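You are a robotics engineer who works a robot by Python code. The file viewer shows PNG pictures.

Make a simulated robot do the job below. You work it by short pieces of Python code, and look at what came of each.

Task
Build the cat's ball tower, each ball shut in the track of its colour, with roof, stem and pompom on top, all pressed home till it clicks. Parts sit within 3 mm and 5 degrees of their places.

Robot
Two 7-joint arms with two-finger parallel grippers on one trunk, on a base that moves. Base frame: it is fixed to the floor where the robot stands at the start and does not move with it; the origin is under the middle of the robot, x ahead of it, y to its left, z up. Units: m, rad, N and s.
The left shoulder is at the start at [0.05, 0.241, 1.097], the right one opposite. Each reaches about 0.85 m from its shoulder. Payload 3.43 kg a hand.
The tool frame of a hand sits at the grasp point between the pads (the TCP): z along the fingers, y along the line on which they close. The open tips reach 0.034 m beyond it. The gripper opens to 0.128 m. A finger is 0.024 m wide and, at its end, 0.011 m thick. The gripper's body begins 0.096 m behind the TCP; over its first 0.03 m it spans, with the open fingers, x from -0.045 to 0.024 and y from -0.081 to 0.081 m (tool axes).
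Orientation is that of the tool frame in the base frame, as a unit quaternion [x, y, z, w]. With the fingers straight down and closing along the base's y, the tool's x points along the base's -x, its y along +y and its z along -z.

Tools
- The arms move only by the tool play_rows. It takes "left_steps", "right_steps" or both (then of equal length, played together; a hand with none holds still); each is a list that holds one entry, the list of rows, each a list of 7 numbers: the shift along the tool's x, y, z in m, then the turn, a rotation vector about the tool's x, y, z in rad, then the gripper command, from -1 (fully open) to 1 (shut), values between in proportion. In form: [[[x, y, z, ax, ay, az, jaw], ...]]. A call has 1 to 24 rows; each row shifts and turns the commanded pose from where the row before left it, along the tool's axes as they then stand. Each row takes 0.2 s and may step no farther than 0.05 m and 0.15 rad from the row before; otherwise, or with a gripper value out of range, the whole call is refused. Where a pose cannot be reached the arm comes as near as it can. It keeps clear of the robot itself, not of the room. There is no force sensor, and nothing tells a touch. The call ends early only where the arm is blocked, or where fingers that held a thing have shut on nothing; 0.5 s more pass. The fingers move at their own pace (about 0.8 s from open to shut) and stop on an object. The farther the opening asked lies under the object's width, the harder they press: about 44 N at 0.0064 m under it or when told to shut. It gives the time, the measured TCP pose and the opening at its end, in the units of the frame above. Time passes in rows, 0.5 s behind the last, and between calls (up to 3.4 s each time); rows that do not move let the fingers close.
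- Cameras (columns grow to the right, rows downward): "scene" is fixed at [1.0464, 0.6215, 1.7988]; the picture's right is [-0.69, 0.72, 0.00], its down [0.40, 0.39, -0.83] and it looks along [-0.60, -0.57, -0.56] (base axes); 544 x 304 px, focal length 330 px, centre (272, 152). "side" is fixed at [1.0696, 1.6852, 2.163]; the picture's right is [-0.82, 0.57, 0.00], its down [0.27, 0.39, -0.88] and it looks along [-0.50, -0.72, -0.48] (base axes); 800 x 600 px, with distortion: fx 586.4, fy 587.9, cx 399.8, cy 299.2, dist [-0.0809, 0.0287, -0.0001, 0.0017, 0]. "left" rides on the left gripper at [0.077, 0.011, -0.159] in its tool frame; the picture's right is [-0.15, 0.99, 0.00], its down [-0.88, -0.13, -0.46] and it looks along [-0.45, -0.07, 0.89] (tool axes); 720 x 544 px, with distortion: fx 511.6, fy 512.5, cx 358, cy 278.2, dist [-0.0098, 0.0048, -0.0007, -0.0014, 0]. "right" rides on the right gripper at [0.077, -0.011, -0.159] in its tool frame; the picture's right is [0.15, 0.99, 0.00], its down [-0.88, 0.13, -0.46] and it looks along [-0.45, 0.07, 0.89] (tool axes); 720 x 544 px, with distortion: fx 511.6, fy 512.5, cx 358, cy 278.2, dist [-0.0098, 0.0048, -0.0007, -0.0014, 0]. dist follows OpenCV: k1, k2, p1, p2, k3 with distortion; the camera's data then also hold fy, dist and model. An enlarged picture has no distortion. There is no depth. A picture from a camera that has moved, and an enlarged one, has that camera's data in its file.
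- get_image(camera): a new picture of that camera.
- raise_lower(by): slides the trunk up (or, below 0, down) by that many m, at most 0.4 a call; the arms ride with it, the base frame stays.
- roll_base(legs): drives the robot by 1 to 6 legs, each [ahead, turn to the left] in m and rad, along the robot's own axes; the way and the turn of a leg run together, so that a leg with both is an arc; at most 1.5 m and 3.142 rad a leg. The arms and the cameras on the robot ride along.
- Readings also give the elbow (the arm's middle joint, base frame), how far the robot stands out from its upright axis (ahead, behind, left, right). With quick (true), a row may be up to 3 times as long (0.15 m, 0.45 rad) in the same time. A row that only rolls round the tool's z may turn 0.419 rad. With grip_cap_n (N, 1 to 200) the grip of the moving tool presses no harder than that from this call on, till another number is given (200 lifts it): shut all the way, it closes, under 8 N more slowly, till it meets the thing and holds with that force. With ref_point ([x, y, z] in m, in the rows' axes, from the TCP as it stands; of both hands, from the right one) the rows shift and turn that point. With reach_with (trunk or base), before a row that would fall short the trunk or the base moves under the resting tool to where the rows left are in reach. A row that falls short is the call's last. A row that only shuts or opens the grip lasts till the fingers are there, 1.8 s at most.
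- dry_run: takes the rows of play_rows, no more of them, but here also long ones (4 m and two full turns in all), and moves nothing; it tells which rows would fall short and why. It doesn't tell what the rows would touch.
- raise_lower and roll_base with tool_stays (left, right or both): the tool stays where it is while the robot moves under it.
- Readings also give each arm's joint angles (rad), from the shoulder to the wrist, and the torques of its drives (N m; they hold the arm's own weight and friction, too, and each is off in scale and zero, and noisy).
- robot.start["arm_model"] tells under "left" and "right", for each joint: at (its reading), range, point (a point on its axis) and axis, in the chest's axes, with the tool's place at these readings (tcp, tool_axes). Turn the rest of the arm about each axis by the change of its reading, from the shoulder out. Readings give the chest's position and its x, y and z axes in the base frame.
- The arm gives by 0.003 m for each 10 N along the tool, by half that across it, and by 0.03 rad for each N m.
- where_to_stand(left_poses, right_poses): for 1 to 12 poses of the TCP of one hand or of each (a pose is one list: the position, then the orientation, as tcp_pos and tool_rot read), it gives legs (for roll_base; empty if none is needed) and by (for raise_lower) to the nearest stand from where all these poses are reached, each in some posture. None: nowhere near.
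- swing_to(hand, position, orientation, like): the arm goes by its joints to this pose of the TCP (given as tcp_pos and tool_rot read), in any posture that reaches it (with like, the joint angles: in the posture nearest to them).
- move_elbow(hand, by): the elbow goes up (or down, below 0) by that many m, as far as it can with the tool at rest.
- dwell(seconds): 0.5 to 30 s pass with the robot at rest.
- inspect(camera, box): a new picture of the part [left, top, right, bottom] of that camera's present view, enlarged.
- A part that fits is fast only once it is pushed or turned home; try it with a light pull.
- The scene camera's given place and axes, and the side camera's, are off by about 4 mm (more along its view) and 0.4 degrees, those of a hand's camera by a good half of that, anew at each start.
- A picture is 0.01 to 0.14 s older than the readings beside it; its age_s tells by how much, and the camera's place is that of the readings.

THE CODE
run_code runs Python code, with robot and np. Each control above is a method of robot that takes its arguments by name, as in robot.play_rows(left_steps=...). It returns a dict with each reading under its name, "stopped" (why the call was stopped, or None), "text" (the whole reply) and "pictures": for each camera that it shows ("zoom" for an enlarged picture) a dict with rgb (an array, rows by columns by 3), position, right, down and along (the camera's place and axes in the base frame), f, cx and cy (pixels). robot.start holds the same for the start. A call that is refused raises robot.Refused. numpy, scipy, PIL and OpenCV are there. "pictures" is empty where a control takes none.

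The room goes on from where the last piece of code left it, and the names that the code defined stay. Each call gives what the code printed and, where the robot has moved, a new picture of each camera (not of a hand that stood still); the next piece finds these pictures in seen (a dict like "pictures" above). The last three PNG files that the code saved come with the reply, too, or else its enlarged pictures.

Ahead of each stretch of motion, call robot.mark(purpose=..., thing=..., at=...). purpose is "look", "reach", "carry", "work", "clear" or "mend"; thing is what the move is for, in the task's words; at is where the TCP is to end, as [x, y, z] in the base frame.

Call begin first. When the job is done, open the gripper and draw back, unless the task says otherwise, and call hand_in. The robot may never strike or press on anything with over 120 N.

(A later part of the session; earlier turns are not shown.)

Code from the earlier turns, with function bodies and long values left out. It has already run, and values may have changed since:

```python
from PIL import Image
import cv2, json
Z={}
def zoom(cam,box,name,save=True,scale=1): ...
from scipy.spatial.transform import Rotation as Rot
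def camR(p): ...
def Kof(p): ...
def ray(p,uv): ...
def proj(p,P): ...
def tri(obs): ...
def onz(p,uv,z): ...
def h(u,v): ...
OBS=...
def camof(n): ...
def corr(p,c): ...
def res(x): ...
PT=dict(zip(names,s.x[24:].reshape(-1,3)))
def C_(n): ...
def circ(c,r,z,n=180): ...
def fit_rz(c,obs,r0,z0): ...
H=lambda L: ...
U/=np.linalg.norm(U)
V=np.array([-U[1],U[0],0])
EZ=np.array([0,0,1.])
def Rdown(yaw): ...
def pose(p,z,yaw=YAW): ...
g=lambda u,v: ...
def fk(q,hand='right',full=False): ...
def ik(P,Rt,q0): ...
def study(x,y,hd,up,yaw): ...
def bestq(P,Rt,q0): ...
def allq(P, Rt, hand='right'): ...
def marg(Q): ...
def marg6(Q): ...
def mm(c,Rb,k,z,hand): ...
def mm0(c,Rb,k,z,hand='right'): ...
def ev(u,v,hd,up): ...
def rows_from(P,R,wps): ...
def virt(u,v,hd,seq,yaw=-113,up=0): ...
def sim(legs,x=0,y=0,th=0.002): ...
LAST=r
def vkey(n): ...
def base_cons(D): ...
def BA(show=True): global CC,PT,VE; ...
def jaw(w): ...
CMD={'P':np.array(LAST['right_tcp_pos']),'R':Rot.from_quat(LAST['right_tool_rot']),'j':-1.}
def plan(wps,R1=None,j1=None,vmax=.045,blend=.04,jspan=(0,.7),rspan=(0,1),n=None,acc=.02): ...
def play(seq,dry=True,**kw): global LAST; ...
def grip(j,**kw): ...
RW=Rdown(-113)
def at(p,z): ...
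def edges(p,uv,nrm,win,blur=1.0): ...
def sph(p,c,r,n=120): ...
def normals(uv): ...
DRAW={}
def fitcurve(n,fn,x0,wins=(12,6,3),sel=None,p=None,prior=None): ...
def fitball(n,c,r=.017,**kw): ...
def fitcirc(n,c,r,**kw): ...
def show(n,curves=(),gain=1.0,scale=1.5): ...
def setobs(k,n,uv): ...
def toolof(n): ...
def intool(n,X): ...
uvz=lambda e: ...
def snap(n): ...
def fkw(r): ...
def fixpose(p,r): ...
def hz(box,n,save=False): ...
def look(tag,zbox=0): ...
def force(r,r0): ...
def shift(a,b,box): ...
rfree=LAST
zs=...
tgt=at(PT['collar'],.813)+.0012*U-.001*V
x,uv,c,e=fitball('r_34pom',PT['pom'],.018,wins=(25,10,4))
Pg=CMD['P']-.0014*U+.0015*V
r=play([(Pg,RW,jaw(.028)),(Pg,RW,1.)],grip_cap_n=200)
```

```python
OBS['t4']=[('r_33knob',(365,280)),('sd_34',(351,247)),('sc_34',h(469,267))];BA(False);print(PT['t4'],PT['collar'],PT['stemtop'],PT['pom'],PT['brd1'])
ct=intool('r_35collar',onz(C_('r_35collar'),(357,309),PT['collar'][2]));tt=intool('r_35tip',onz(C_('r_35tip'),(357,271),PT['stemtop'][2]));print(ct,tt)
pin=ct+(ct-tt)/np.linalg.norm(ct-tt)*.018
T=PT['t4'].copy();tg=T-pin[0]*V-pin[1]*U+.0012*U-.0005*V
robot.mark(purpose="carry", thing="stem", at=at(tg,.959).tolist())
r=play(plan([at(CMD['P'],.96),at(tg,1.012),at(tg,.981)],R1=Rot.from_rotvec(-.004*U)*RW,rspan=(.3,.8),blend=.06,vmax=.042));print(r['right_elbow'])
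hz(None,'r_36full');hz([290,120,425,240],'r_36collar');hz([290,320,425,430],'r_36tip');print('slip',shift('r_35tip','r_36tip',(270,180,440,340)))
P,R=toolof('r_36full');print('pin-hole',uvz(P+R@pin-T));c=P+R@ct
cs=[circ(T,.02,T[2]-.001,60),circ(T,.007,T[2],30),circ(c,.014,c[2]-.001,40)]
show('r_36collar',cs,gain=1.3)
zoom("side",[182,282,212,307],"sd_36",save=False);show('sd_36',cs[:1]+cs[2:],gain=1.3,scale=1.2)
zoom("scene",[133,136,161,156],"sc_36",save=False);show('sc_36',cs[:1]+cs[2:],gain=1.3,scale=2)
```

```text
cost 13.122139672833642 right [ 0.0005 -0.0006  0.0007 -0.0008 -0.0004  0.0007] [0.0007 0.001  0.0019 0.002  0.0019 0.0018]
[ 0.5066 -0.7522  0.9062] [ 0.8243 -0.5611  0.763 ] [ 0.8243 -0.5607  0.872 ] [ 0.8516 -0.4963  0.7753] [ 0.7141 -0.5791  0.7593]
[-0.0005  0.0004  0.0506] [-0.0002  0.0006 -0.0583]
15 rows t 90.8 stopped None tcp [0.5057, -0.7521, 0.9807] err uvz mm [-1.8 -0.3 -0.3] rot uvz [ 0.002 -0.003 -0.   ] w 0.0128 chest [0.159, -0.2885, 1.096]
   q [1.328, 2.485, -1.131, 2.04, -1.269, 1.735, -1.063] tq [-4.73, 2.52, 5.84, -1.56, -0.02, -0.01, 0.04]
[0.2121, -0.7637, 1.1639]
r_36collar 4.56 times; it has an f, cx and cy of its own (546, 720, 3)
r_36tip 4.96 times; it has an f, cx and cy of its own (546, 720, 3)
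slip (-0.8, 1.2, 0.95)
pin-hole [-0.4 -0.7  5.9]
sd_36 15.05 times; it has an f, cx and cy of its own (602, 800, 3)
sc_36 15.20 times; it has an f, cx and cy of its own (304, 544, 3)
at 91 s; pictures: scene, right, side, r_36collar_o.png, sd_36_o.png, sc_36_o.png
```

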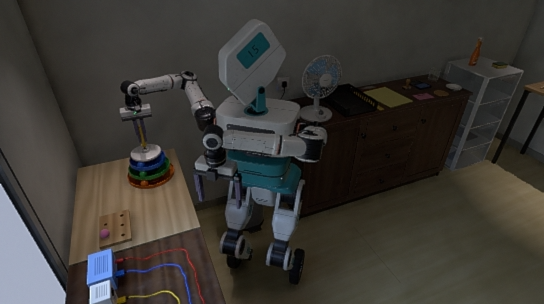

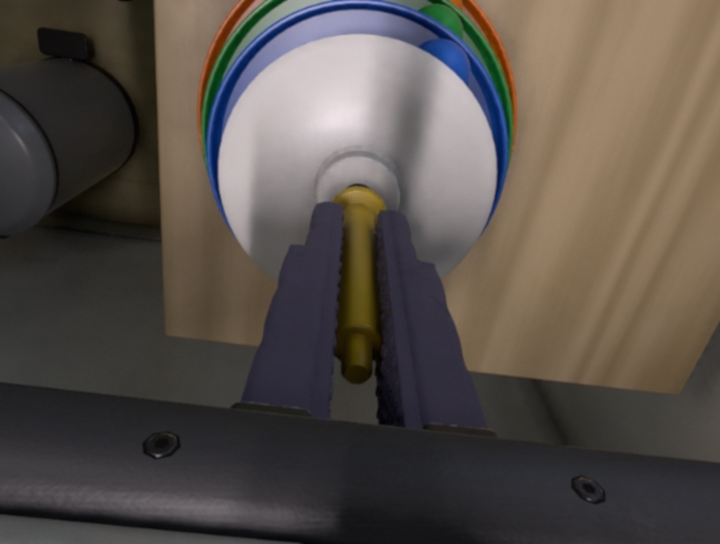

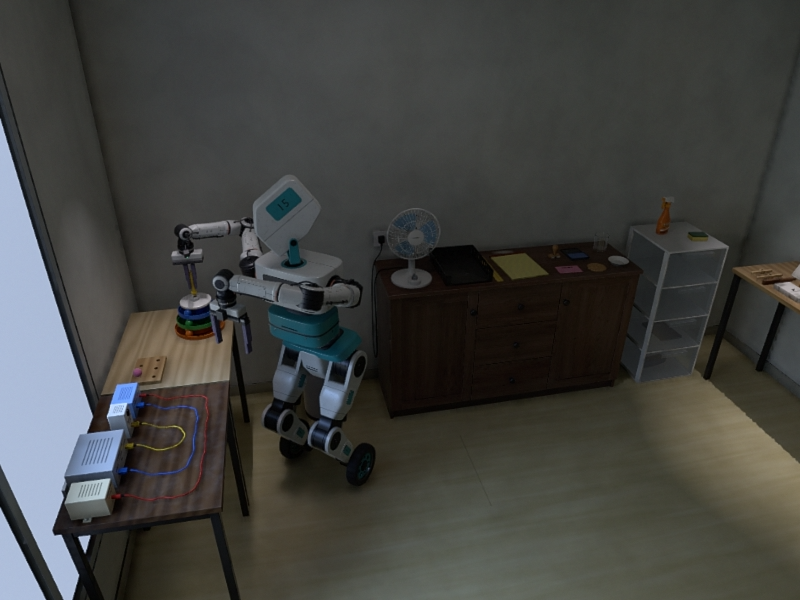

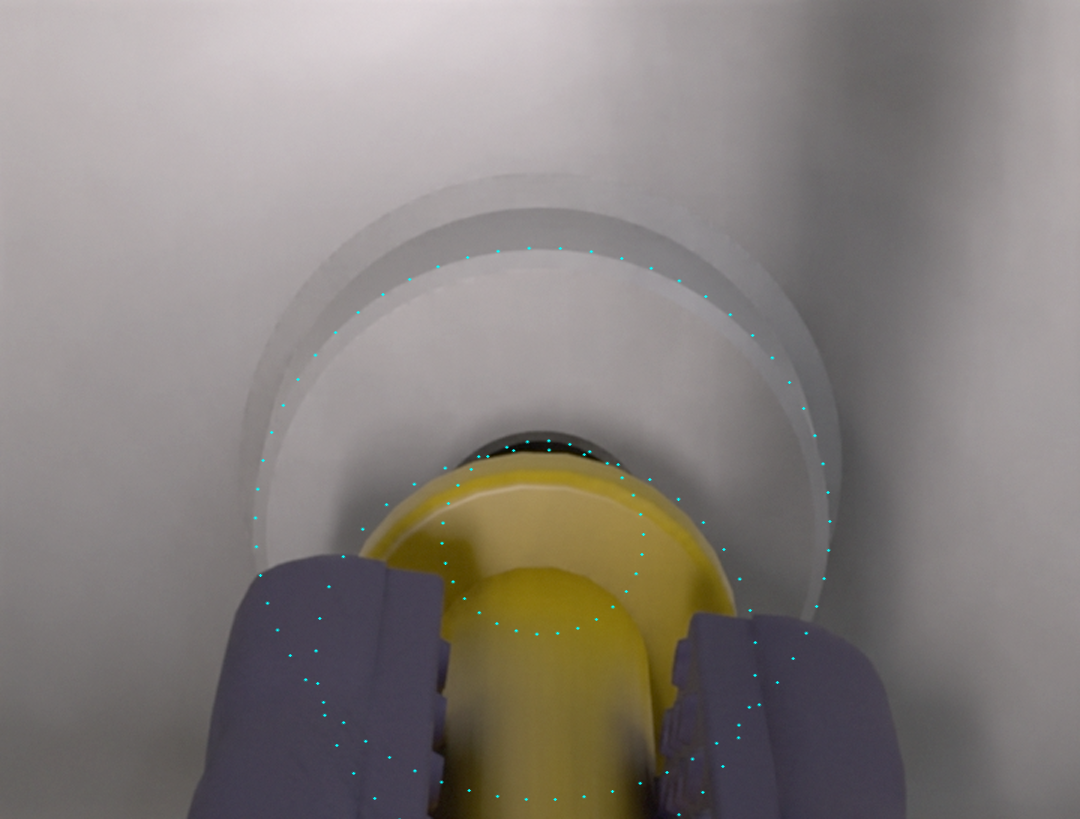

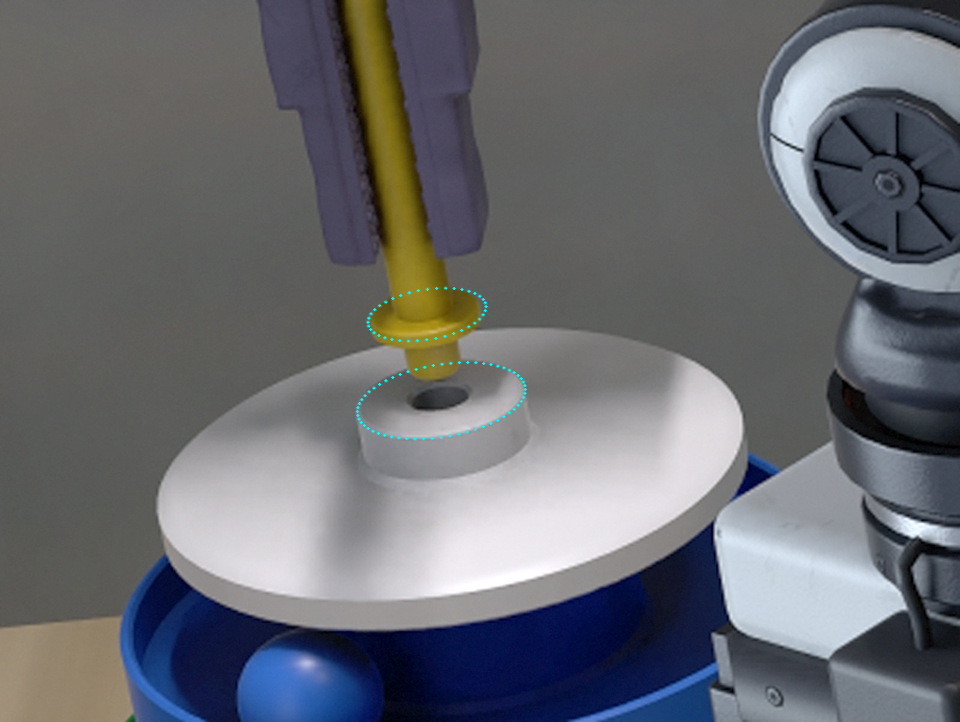

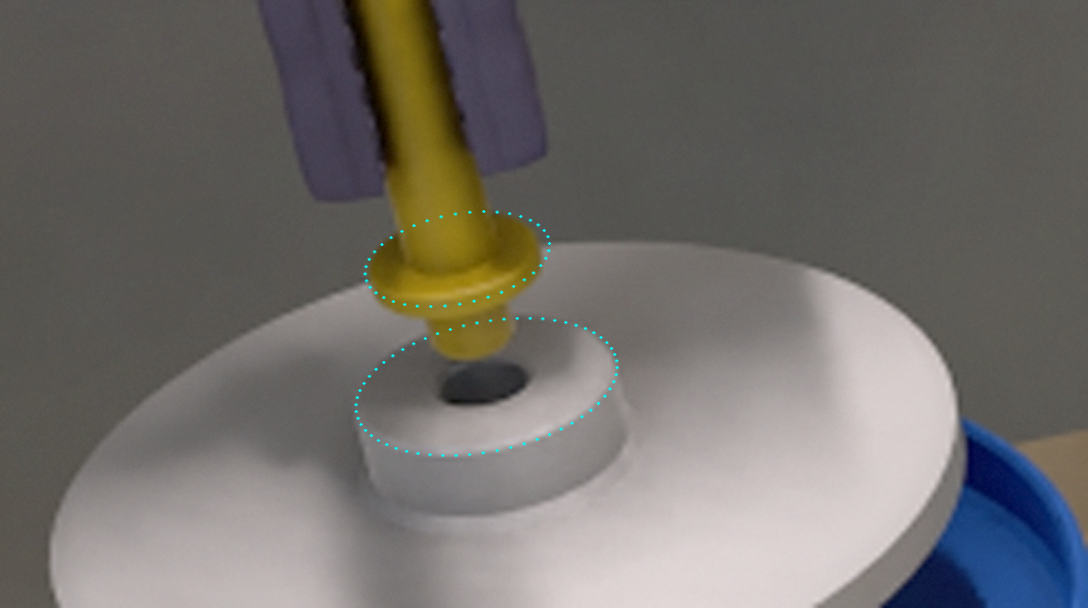

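```python
rfree=LAST
Pn=CMD['P']+.001*U+.0005*V
r=play([(at(Pn-.0004*U,.9785),CMD['R'],1.),(at(Pn,.9755),CMD['R'],1.),(at(Pn,.9725),CMD['R'],1.),(at(Pn,.9695),CMD['R'],1.)])
hz(None,'r_37full');P,R=toolof('r_37full');print('pin-hole',uvz(P+R@pin-T),force(r,rfree))
if r['right_tcp_pos'][2]<.9705:
    robot.mark(purpose="work", thing="stem (press home)", at=at(CMD['P'],.960).tolist())
    r=play(plan([at(CMD['P'],.9495)],vmax=.006));print('force on hand',force(r,rfree));zs=r['right_tcp_pos'][2]
hz([290,320,425,430],'r_38tip');print('slip',shift('r_36tip','r_38tip',(270,180,440,340)))
look('38',10);zoom("side",[182,282,212,307],"sd_38b")
```

```text
4 rows t 91.9 stopped None tcp [0.5071, -0.7515, 0.9691] err uvz mm [-1.7  0.3 -0.4] rot uvz [ 0.001  0.002 -0.   ] w 0.0128 chest [0.1589, -0.2885, 1.096]
   q [1.335, 2.48, -1.169, 2.046, -1.286, 1.709, -1.063] tq [-4.13, 2.9, 5.61, -1.47, -0.4, -0.25, -0.05]
pin-hole [ 0.4  0.4 -5.6] [-1.4  0.8  1.5]
6 rows t 93.3 stopped None tcp [0.5059, -0.751, 0.9604] err uvz mm [-3.   0.3 10.9] rot uvz [-0.    -0.007 -0.002] w 0.0128 chest [0.1568, -0.2858, 1.0969]
   q [1.342, 2.485, -1.206, 2.059, -1.307, 1.679, -1.063] tq [-5.58, -0.45, -2.62, 1.06, 0.15, -0.34, 0.04]
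force on hand [-1.  -1.4 30.8]
r_38tip 4.96 times; it has an f, cx and cy of its own (546, 720, 3)
slip (0.5, 0.1, 0.98)
sd_38 9.91 times; it has an f, cx and cy of its own (602, 800, 3)
sc_38 5.43 times; it has an f, cx and cy of its own (304, 544, 3)
sd_38b 15.05 times; it has an f, cx and cy of its own (602, 800, 3)
at 93 s; pictures: scene, right, side, sd_38.png, sc_38.png, sd_38b.png
```

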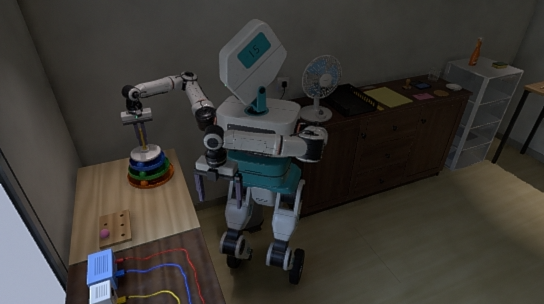

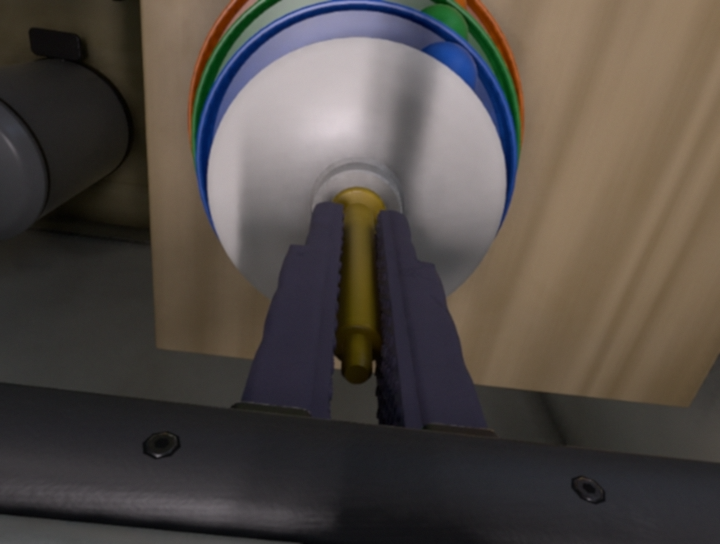

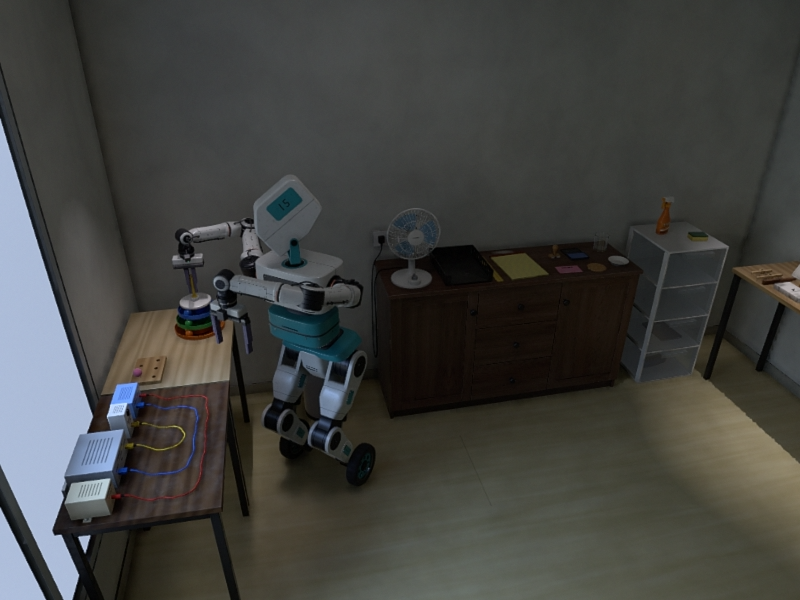

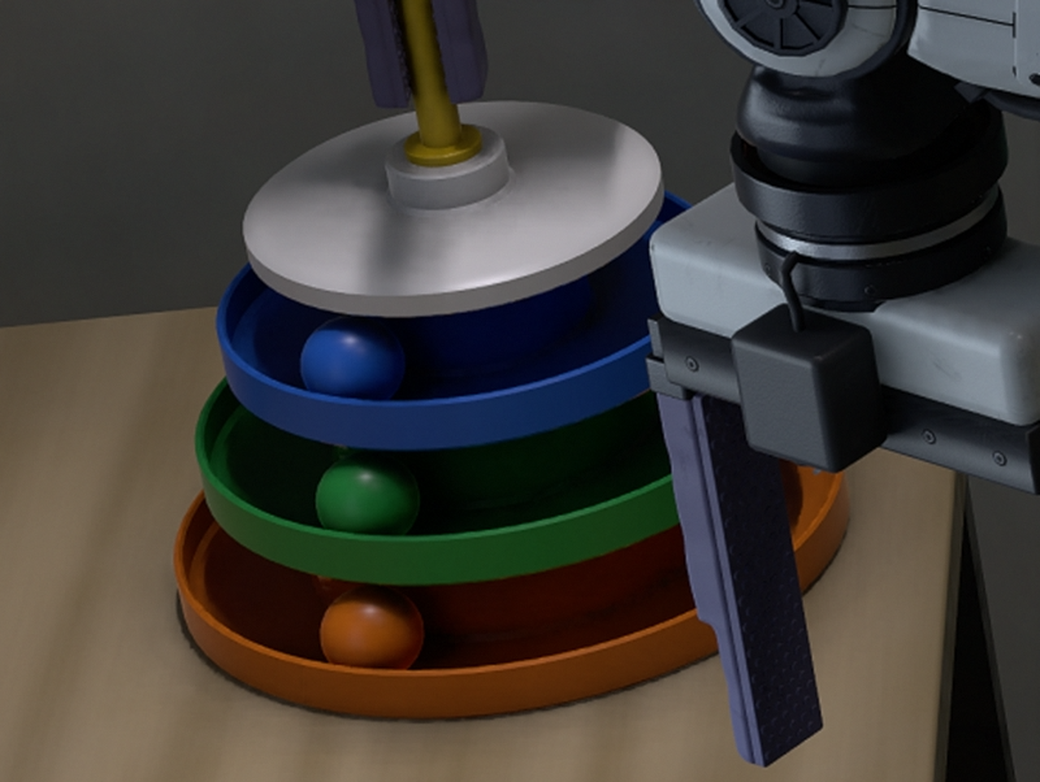

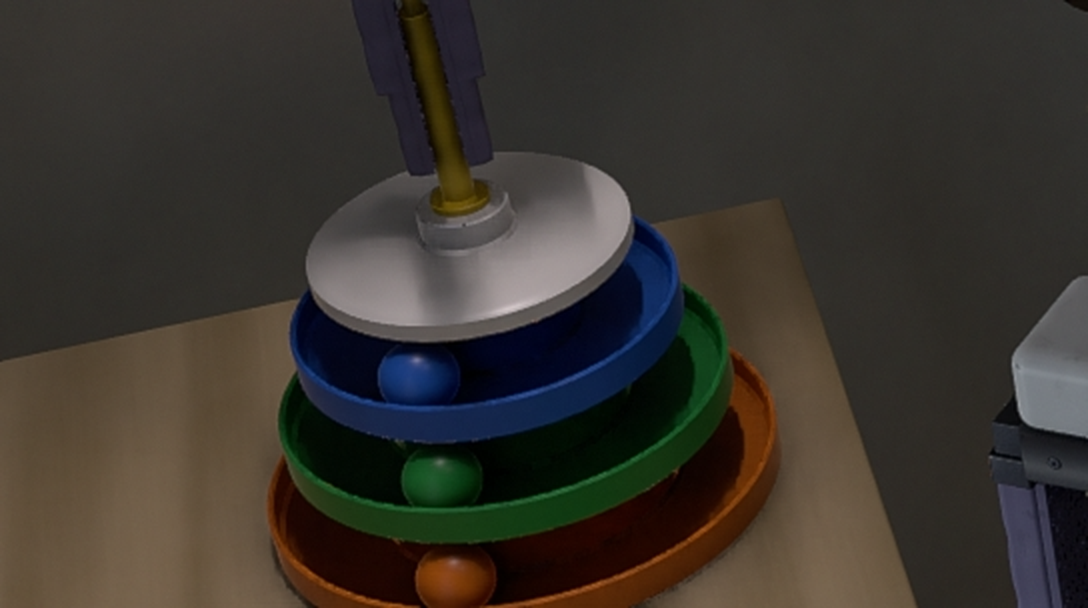

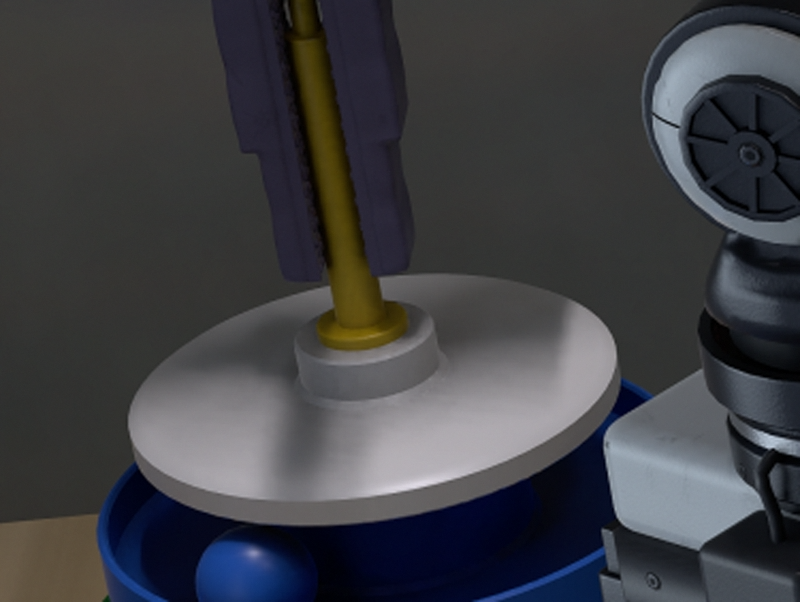

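```python
robot.mark(purpose="work", thing="stem (light pull to check)", at=at(CMD['P'],zs+.004).tolist())
r=play(plan([at(CMD['P'],zs+.0062)],vmax=.007));print('force on hand',force(r,rfree))
look('39',10)
print('orange',shift('sd_38','sd_39',(135,430,230,530)),'blue',shift('sd_38','sd_39',(160,240,220,330)),'roof',shift('sd_38','sd_39',(180,130,280,225)),'stem',shift('sd_38','sd_39',(275,30,380,110)))
```

```text
5 rows t 94.6 stopped None tcp [0.5096, -0.7528, 0.9644] err uvz mm [ 1.1  0.  -2.2] rot uvz [ 0.    -0.002 -0.002] w 0.0128 chest [0.1596, -0.2881, 1.0967]
   q [1.332, 2.484, -1.183, 2.054, -1.295, 1.689, -1.061] tq [-4.65, 2.74, 7.41, -1.6, -0.02, 0.01, 0.02]
force on hand [ 0.2 -0.3 -5.2]
sd_39 9.91 times; it has an f, cx and cy of its own (602, 800, 3)
sc_39 5.43 times; it has an f, cx and cy of its own (304, 544, 3)
orange (-7.5, -5.6, 0.96) blue (-6.4, -5.8, 1.0) roof (-6.3, -5.9, 1.0) stem (-6.4, -5.9, 1.0)
at 95 s; pictures: scene, right, side, sd_39.png, sc_39.png
```

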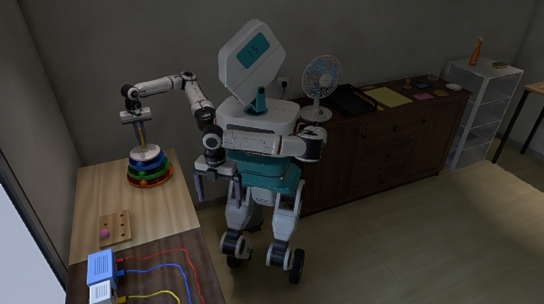

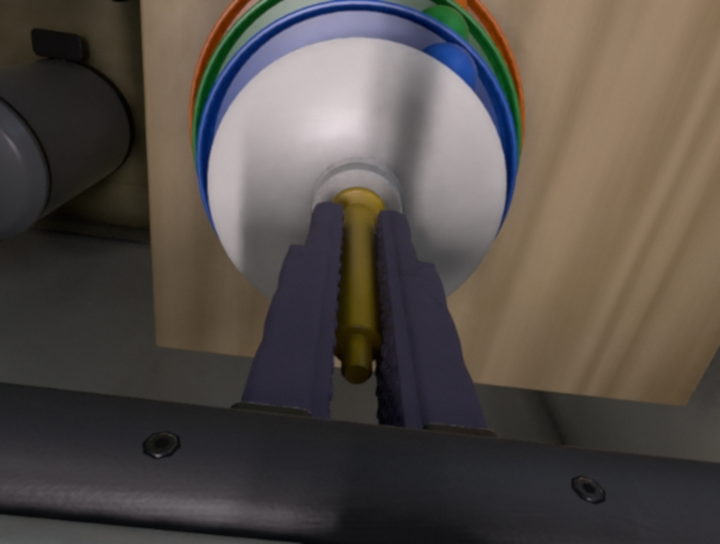

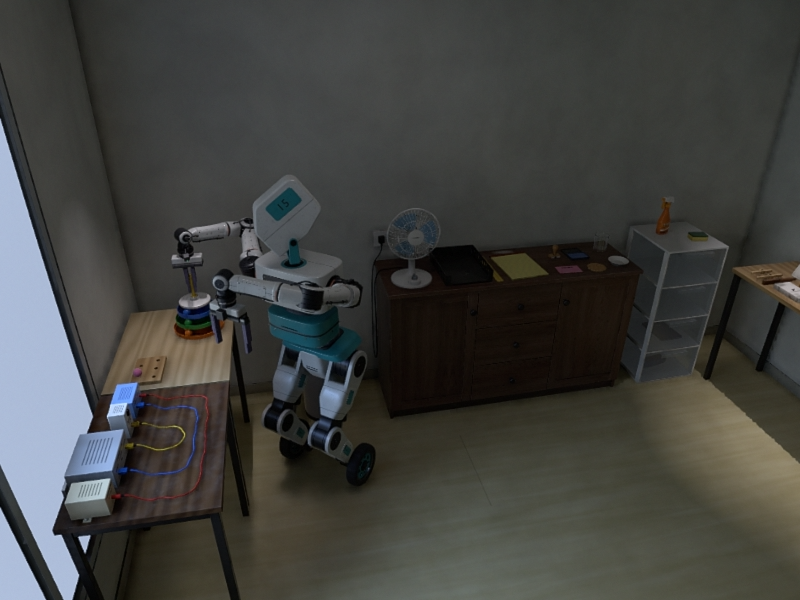

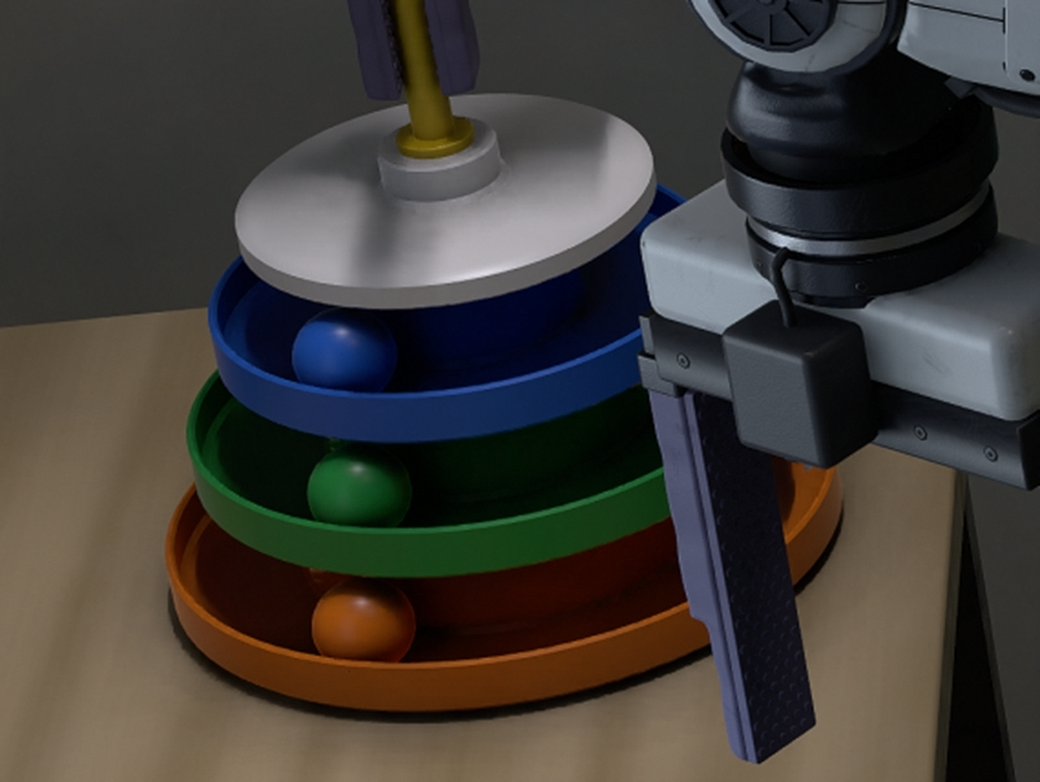

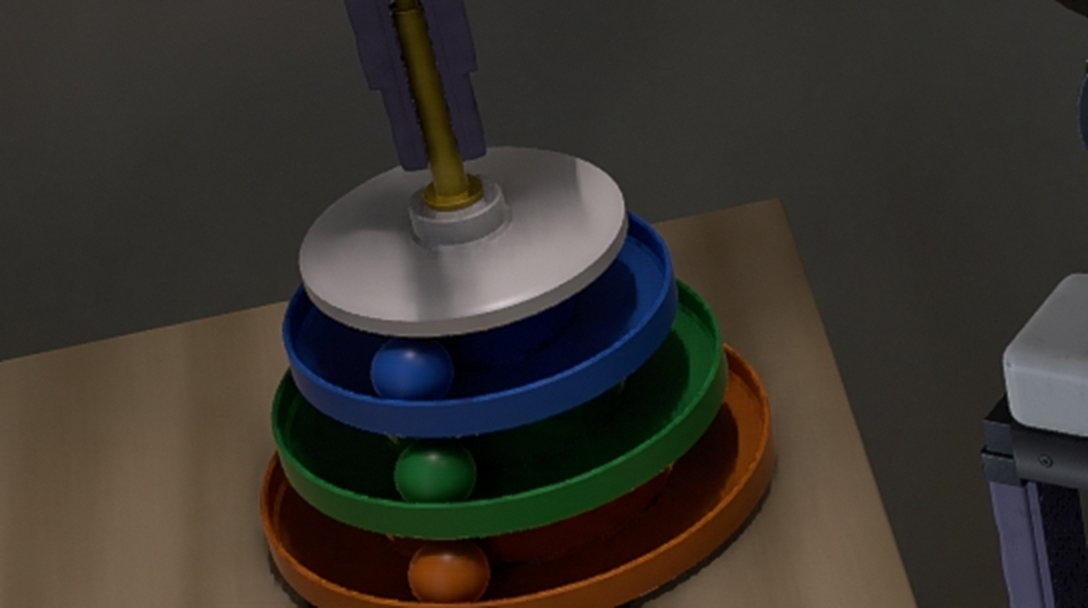

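```python
c0=np.array(LAST['chest position']);Rc=np.array(LAST['chest axes']).T
def segd(a,b,p): t=np.clip(((p-a)*(b-a)).sum(-1)/((b-a)**2).sum(-1),0,1);return np.linalg.norm(a+t[...,None]*(b-a)-p,axis=-1)
def armclear(P,top):
    Q,E=allq(Rc.T@(P-c0),Rc.T@RW.as_matrix());ok=(marg(Q)>0).any(0);E=c0+E[ok]@Rc.T;S=c0+Rc@[.05,-.2412,0];W=P+.236*EZ
    return min(min(segd(S,E,p).min(),segd(W,E,p).min()) for p in [top-d*EZ for d in (0,.05,.1)]) if ok.any() else -1
tgt=at(PT['pom'],.7965)+.0003*U
way=lambda:[at(CMD['P']+.05*V,1.035),at(tgt,1.03),tgt]
cl=np.array([armclear(s[0],at(T,1.019)) for s in plan(way(),blend=.05)]);print(cl.round(3));assert cl.min()>.10
robot.mark(purpose="clear", thing="stem", at=at(CMD['P']+.05*V,1.03).tolist())
r=play(plan([at(CMD['P'],.9608)],vmax=.007))
grip(jaw(.058))
hz(None,'r_40full');hz([290,150,425,270],'r_40collar');hz([290,320,425,430],'r_40tip')
Image.fromarray(np.hstack([(255*(Z[n]['rgb']/255.)**.6).astype(np.uint8) for n in ('r_40collar','r_40tip')])).save('stem40.png')
robot.mark(purpose="reach", thing="pompom", at=tgt.tolist())
r=play(plan(way(),R1=RW,rspan=(.2,.6),blend=.05));print(r['right_elbow'])
hz([280,170,440,310],'r_41pom')
x,uv,c,e=fitball('r_41pom',PT['pom'],.018,wins=(20,8,3));print(x,c,e,intool('r_41pom',x),intool('r_41pom',onz(C_('r_41pom'),uv,PT['pom'][2])));show('r_41pom',gain=1.3)
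zoom("side",[178,270,208,305],"sd_41")
```

```text
[0.175 0.197 0.205 0.188 0.168 0.148 0.132 0.124 0.141 0.168 0.194 0.185 0.168 0.156 0.148 0.146 0.146]
3 rows t 95.4 stopped None tcp [0.5089, -0.7517, 0.9614] err uvz mm [0.  0.8 0.6] rot uvz [-0.001 -0.004 -0.   ] w 0.0128 chest [0.1594, -0.2879, 1.0971]
   q [1.335, 2.485, -1.197, 2.061, -1.302, 1.677, -1.059] tq [-4.38, 2.74, 5.16, -0.58, 0.35, 0.22, 0.09]
1 rows t 96.4 stopped None tcp [0.5075, -0.7504, 0.959] err uvz mm [-1.8  1.4 -1.8] rot uvz [-0.002 -0.001 -0.   ] w 0.0584 chest [0.1593, -0.2878, 1.0969]
   q [1.335, 2.487, -1.201, 2.065, -1.302, 1.677, -1.058] tq [-4.53, 2.14, 6.02, -1.7, -0.02, 0.0, 0.0]
r_40collar 4.56 times; it has an f, cx and cy of its own (546, 720, 3)
r_40tip 4.96 times; it has an f, cx and cy of its own (546, 720, 3)
17 rows t 100.4 stopped None tcp [0.8525, -0.4986, 0.7953] err uvz mm [ 1.5 -1.8 -1.2] rot uvz [-0.004 -0.002 -0.   ] w 0.0584 chest [0.159, -0.2875, 1.0967]
   q [-1.136, 2.313, 0.408, 1.107, -0.85, 1.042, -0.789] tq [12.86, 3.94, 3.3, -3.1, -0.09, -0.06, 0.04]
[0.5993, -0.5803, 1.171]
r_41pom 3.91 times; it has an f, cx and cy of its own (546, 720, 3)
[ 0.8523 -0.4971  0.7746] 118 0.43 [ 0.0013 -0.      0.0208] [ 0.0016 -0.0001  0.0201]
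sd_41 15.05 times; it has an f, cx and cy of its own (602, 800, 3)
at 100 s; pictures: scene, right, side, stem40.png, r_41pom_o.png, sd_41.png
```

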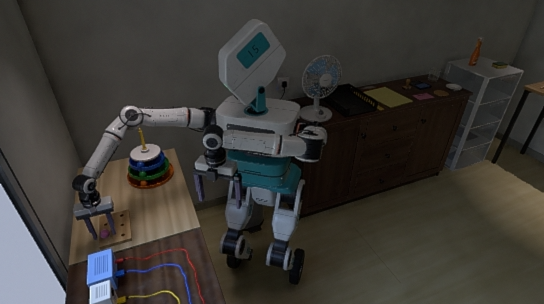

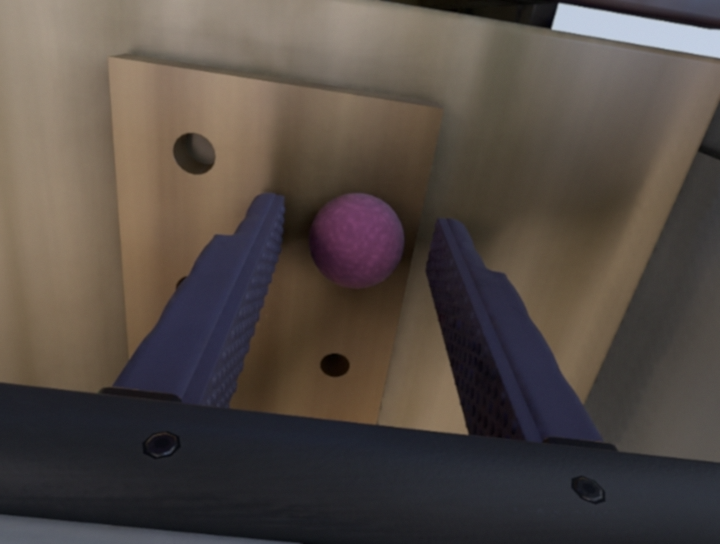

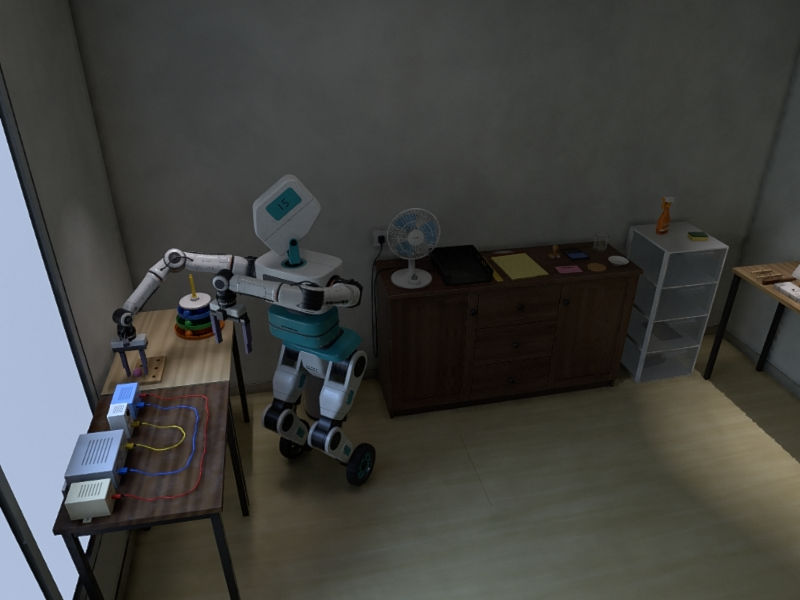

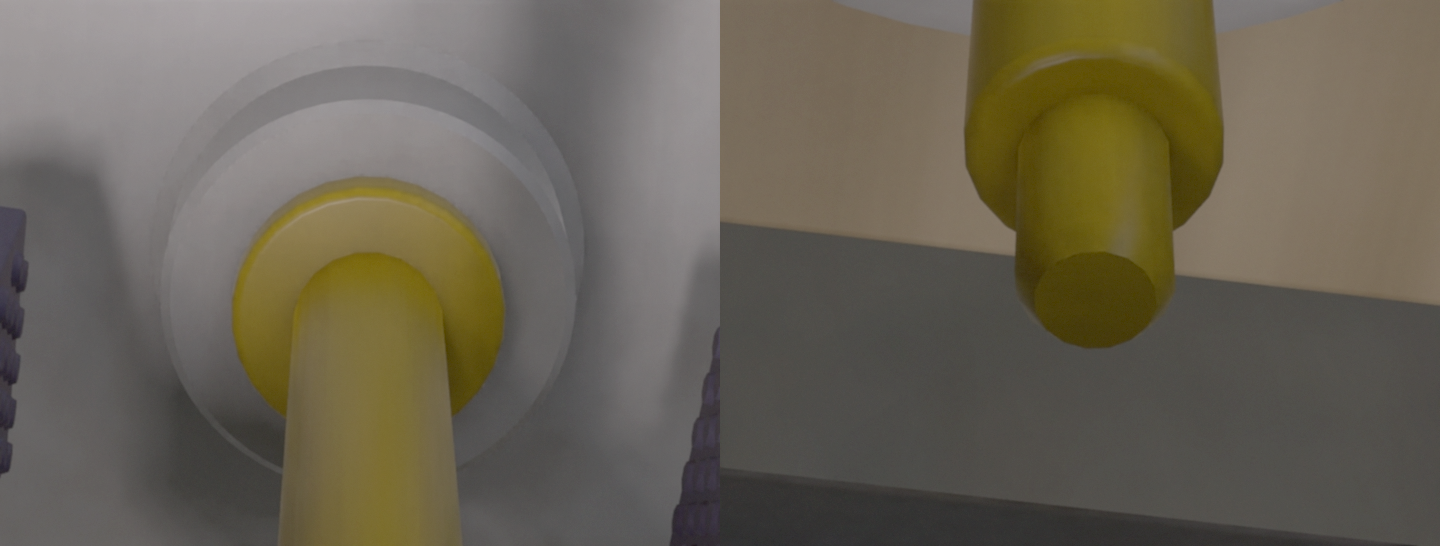

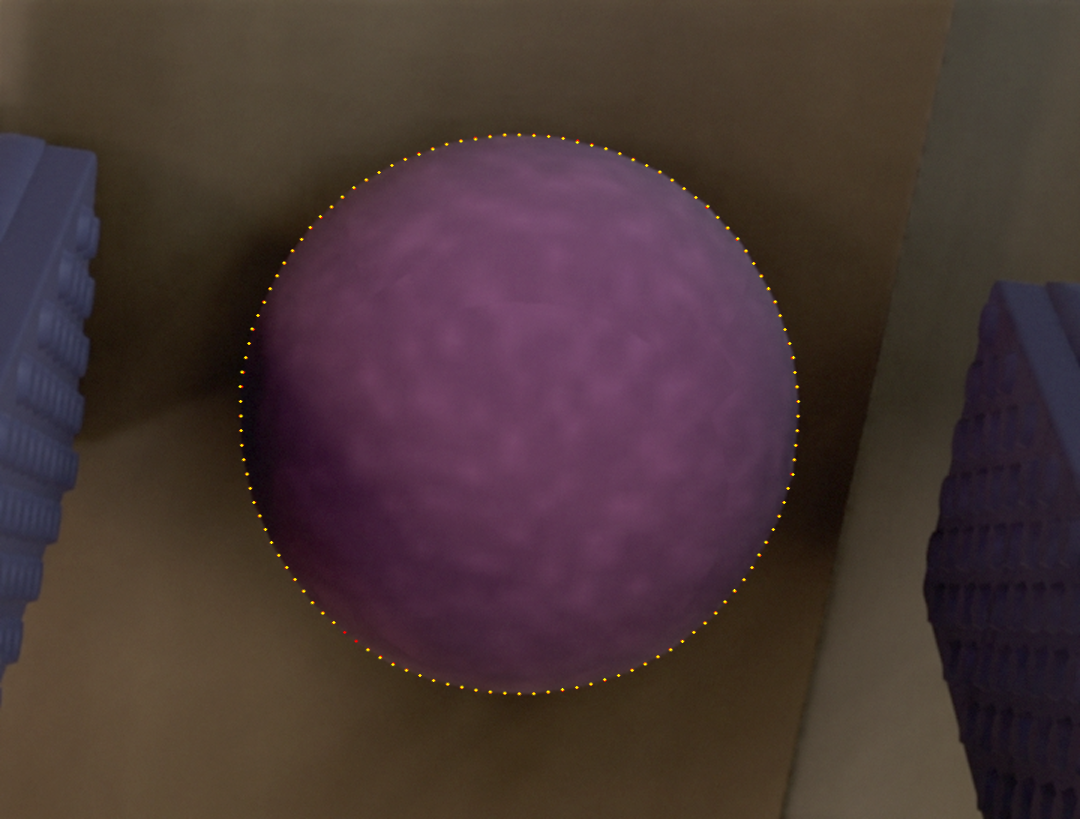

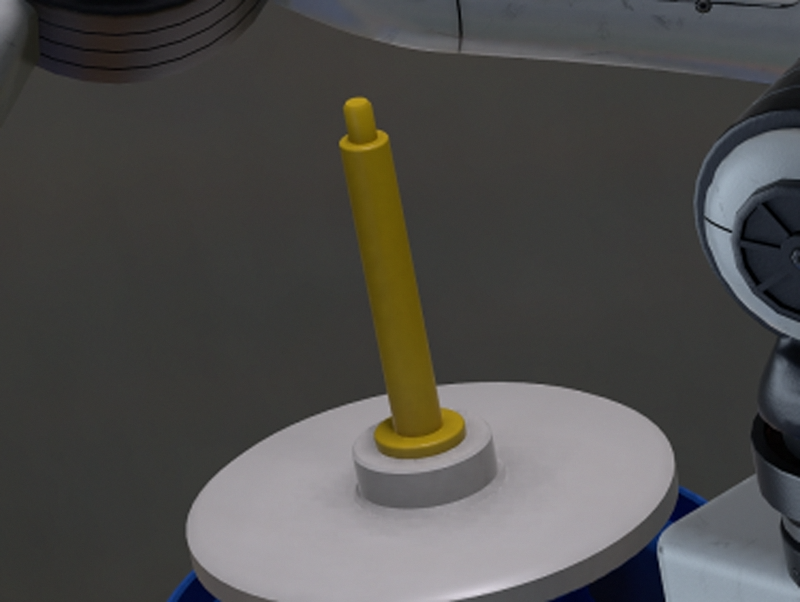

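```python
setobs('pom','r_41pom',uv)
zoom("scene",[130,122,158,154],"sc_41",scale=2)
r=grip(1.0)
hz([280,170,440,310],'r_42pom')
OBS['t5']=[('r_40tip',(376,301)),('sd_41',(356,101))];OBS['t5c']=[('r_40collar',(368,320)),('sd_41',(418,426))]
BA(False);print(PT['t5'],PT['t5c'],PT['pom'],PT['stemtop']-PT['collar'])
x,uv,c,e=fitball('r_42pom',PT['pom'],.018,wins=(16,8,3));pt=intool('r_42pom',x);print(x,c,e,pt,intool('r_42pom',onz(C_('r_42pom'),uv,PT['pom'][2])));show('r_42pom',gain=1.3)
print('centre shift',uv-OBS['pom'][-1][1],'texture shift',shift('r_41pom','r_42pom',(290,220,410,340)))
T=PT['t5'].copy();tg=T-pt[0]*V-pt[1]*U+.0015*U-.0003*V
seqp=plan([at(CMD['P'],1.05),at(tg,1.088),at(tg,1.064)],R1=Rot.from_rotvec(-.004*U)*RW,rspan=(.3,.8),blend=.06,vmax=.045)
print(np.round([armclear(s[0],T) for s in seqp],3))
print(robot.dry_run(right_steps=[rows_from(CMD['P'],CMD['R'],seqp+[(at(tg,1.03),seqp[-1][1],1.)])])['text'])
Q,E=allq(Rc.T@(at(tg,1.088)-c0),Rc.T@RW.as_matrix());print(marg(Q).max())
```

```text
sc_41 9.50 times; it has an f, cx and cy of its own (304, 544, 3)
1 rows t 101.5 stopped None tcp [0.8526, -0.4988, 0.7953] err uvz mm [ 1.6 -1.9 -1.2] rot uvz [-0.004 -0.002 -0.   ] w 0.0333 chest [0.159, -0.2875, 1.0967]
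   q [-1.134, 2.311, 0.408, 1.108, -0.852, 1.04, -0.789] tq [12.5, 4.3, 3.78, -3.45, -0.01, 0.01, -0.02]
r_42pom 3.91 times; it has an f, cx and cy of its own (546, 720, 3)
cost 14.274926797590819 right [ 0.0004 -0.0006  0.0008 -0.0009 -0.0002  0.0014] [0.0007 0.001  0.0019 0.002  0.0018 0.0017]
[ 0.5092 -0.7502  1.0197] [ 0.5091 -0.751   0.9112] [ 0.8517 -0.4965  0.7751] [-0.      0.0005  0.1091]
[ 0.8529 -0.4975  0.7749] 98 0.54 [0.0013 0.0005 0.0205] [0.0014 0.0005 0.0204]
centre shift [5.6437 2.1253] texture shift (10.2, 1.6, 0.93)
[0.143 0.146 0.154 0.167 0.185 0.2   0.189 0.166 0.156 0.155 0.174 0.195 0.216 0.237 0.256 0.262 0.252]
every row is in reach
0.3499782117859027
at 102 s; pictures: scene, right, side, sc_41.png, r_42pom_o.png
```

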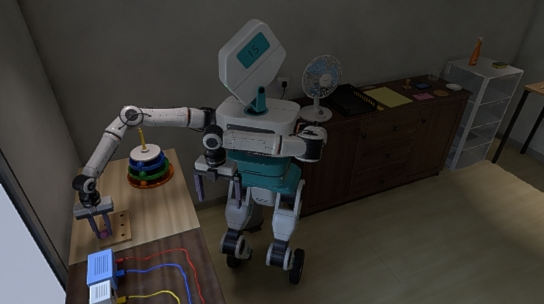

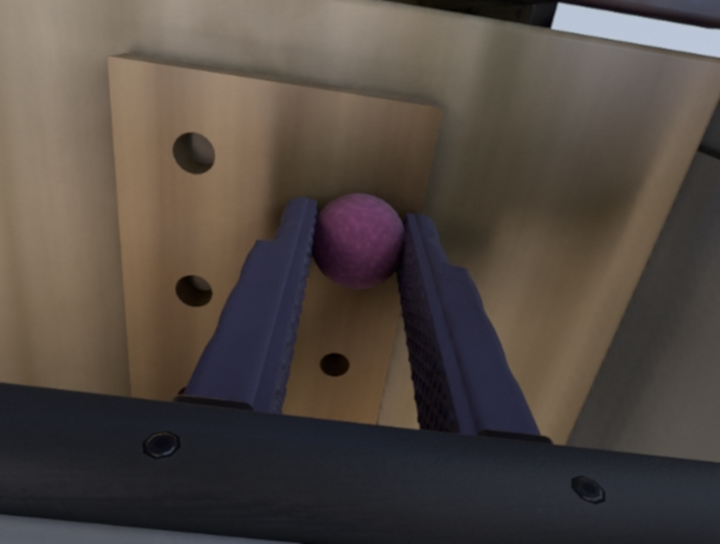

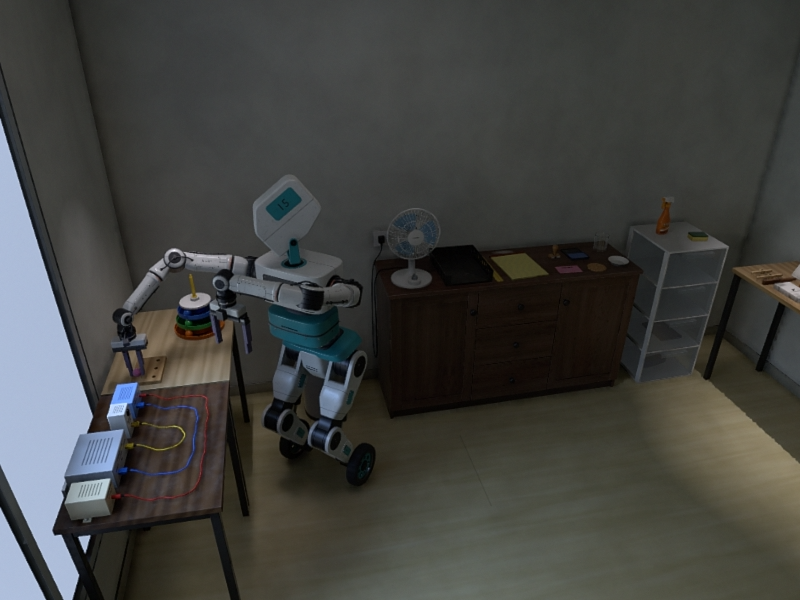

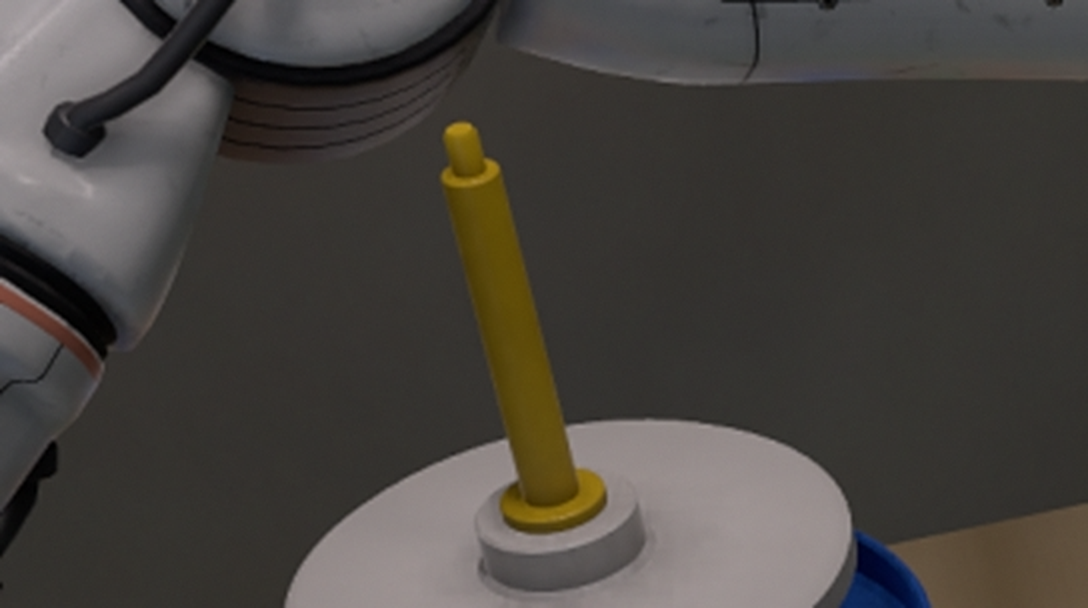

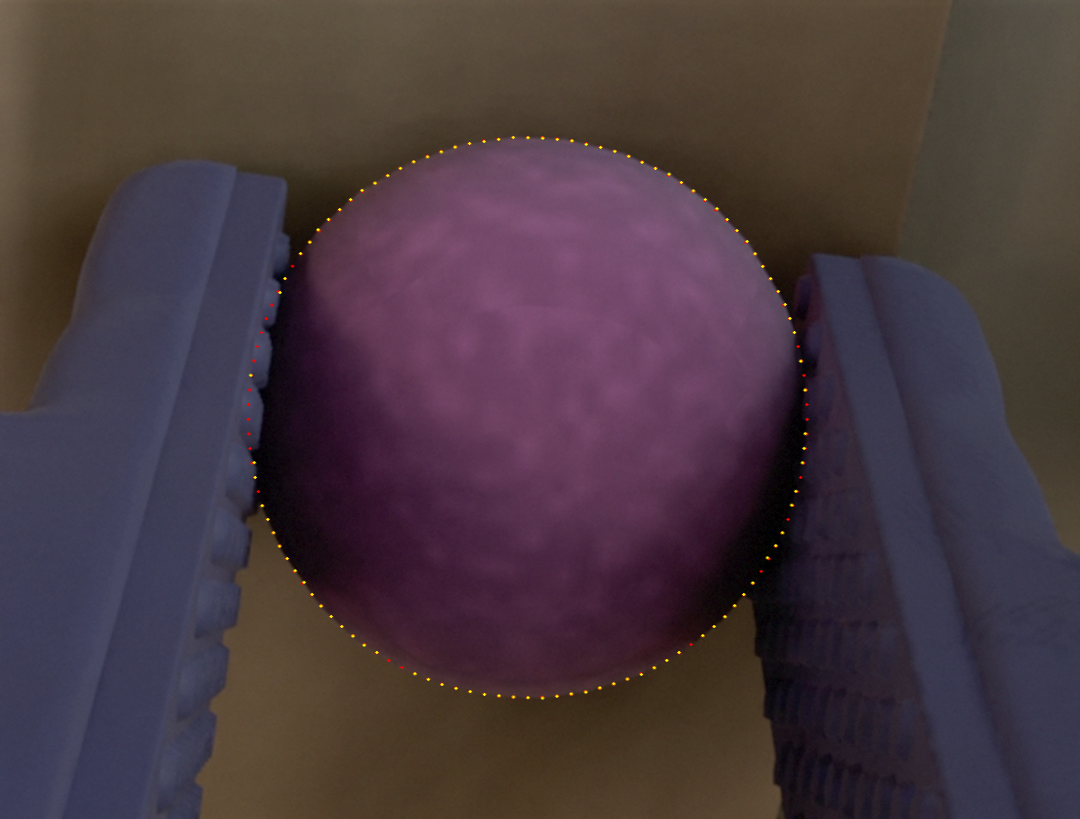

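```python
robot.mark(purpose="carry", thing="pompom", at=at(tg,1.044).tolist())
r=play(seqp);print(r['right_elbow'])
hz(None,'r_43full');hz([280,170,440,310],'r_43pom');hz([290,110,430,220],'r_43stem')
def tshift(a,b,box=(260,170,450,340)):
    l,t,rr,bb=box
    def f(n):
        g_=np.log(Z[n]['rgb'].astype(np.float32).sum(2)+10);return cv2.GaussianBlur(g_,(0,0),2)-cv2.GaussianBlur(g_,(0,0),7)
    m=30;c=cv2.matchTemplate(f(b)[t-m:bb+m,l-m:rr+m],f(a)[t:bb,l:rr],cv2.TM_CCOEFF_NORMED);y,x=np.unravel_index(c.argmax(),c.shape);return int(x-m),int(y-m),round(float(c.max()),2)
print('texture',tshift('r_41pom','r_42pom'),tshift('r_42pom','r_43pom'))
P,R=toolof('r_43full')
x,uv,c,e=fitball('r_43pom',P+R@pt,.018,wins=(10,5,3));print(intool('r_43pom',x),uv,c,e);DRAW.clear()
pc=P+R@pt;print('centre - tip',uvz(pc-T))
show('r_43stem',[circ(PT['t5c'],.02,PT['t5c'][2]-.005,60),circ(PT['t5c'],.013,PT['t5c'][2]-.001,40)],gain=1.2)
for cam,box,n,sc in (("side",[178,262,208,292],"sd_43",1.3),("scene",[128,114,156,138],"sc_43",2)):
    zoom(cam,box,n,save=False);show(n,[sph(C_(n),pc,.018,50),circ(T,.003,T[2],12),circ(T,.007,T[2]-.012,20)],gain=1.4,scale=sc)
```

```text
17 rows t 105.3 stopped None tcp [0.5073, -0.7489, 1.0598] err uvz mm [-3.3  2.1 -4.2] rot uvz [-0.     0.001  0.003] w 0.0333 chest [0.1589, -0.2885, 1.0966]
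   q [1.122, 2.51, -0.874, 1.899, -1.086, 1.824, -1.108] tq [-4.14, 5.16, 5.74, -2.4, -0.06, -0.06, 0.03]
[0.2165, -0.7489, 1.2127]
r_43pom 3.91 times; it has an f, cx and cy of its own (546, 720, 3)
r_43stem 4.97 times; it has an f, cx and cy of its own (546, 720, 3)
texture (9, 3, 0.9) (0, 2, 0.91)
[0.001  0.0005 0.0208] [350.9048 281.1257] 83 0.48
centre - tip [-1.9  1.4 19.8]
sd_43 15.05 times; it has an f, cx and cy of its own (602, 800, 3)
sc_43 12.67 times; it has an f, cx and cy of its own (304, 544, 3)
at 105 s; pictures: scene, right, side, r_43stem_o.png, sd_43_o.png, sc_43_o.png
```

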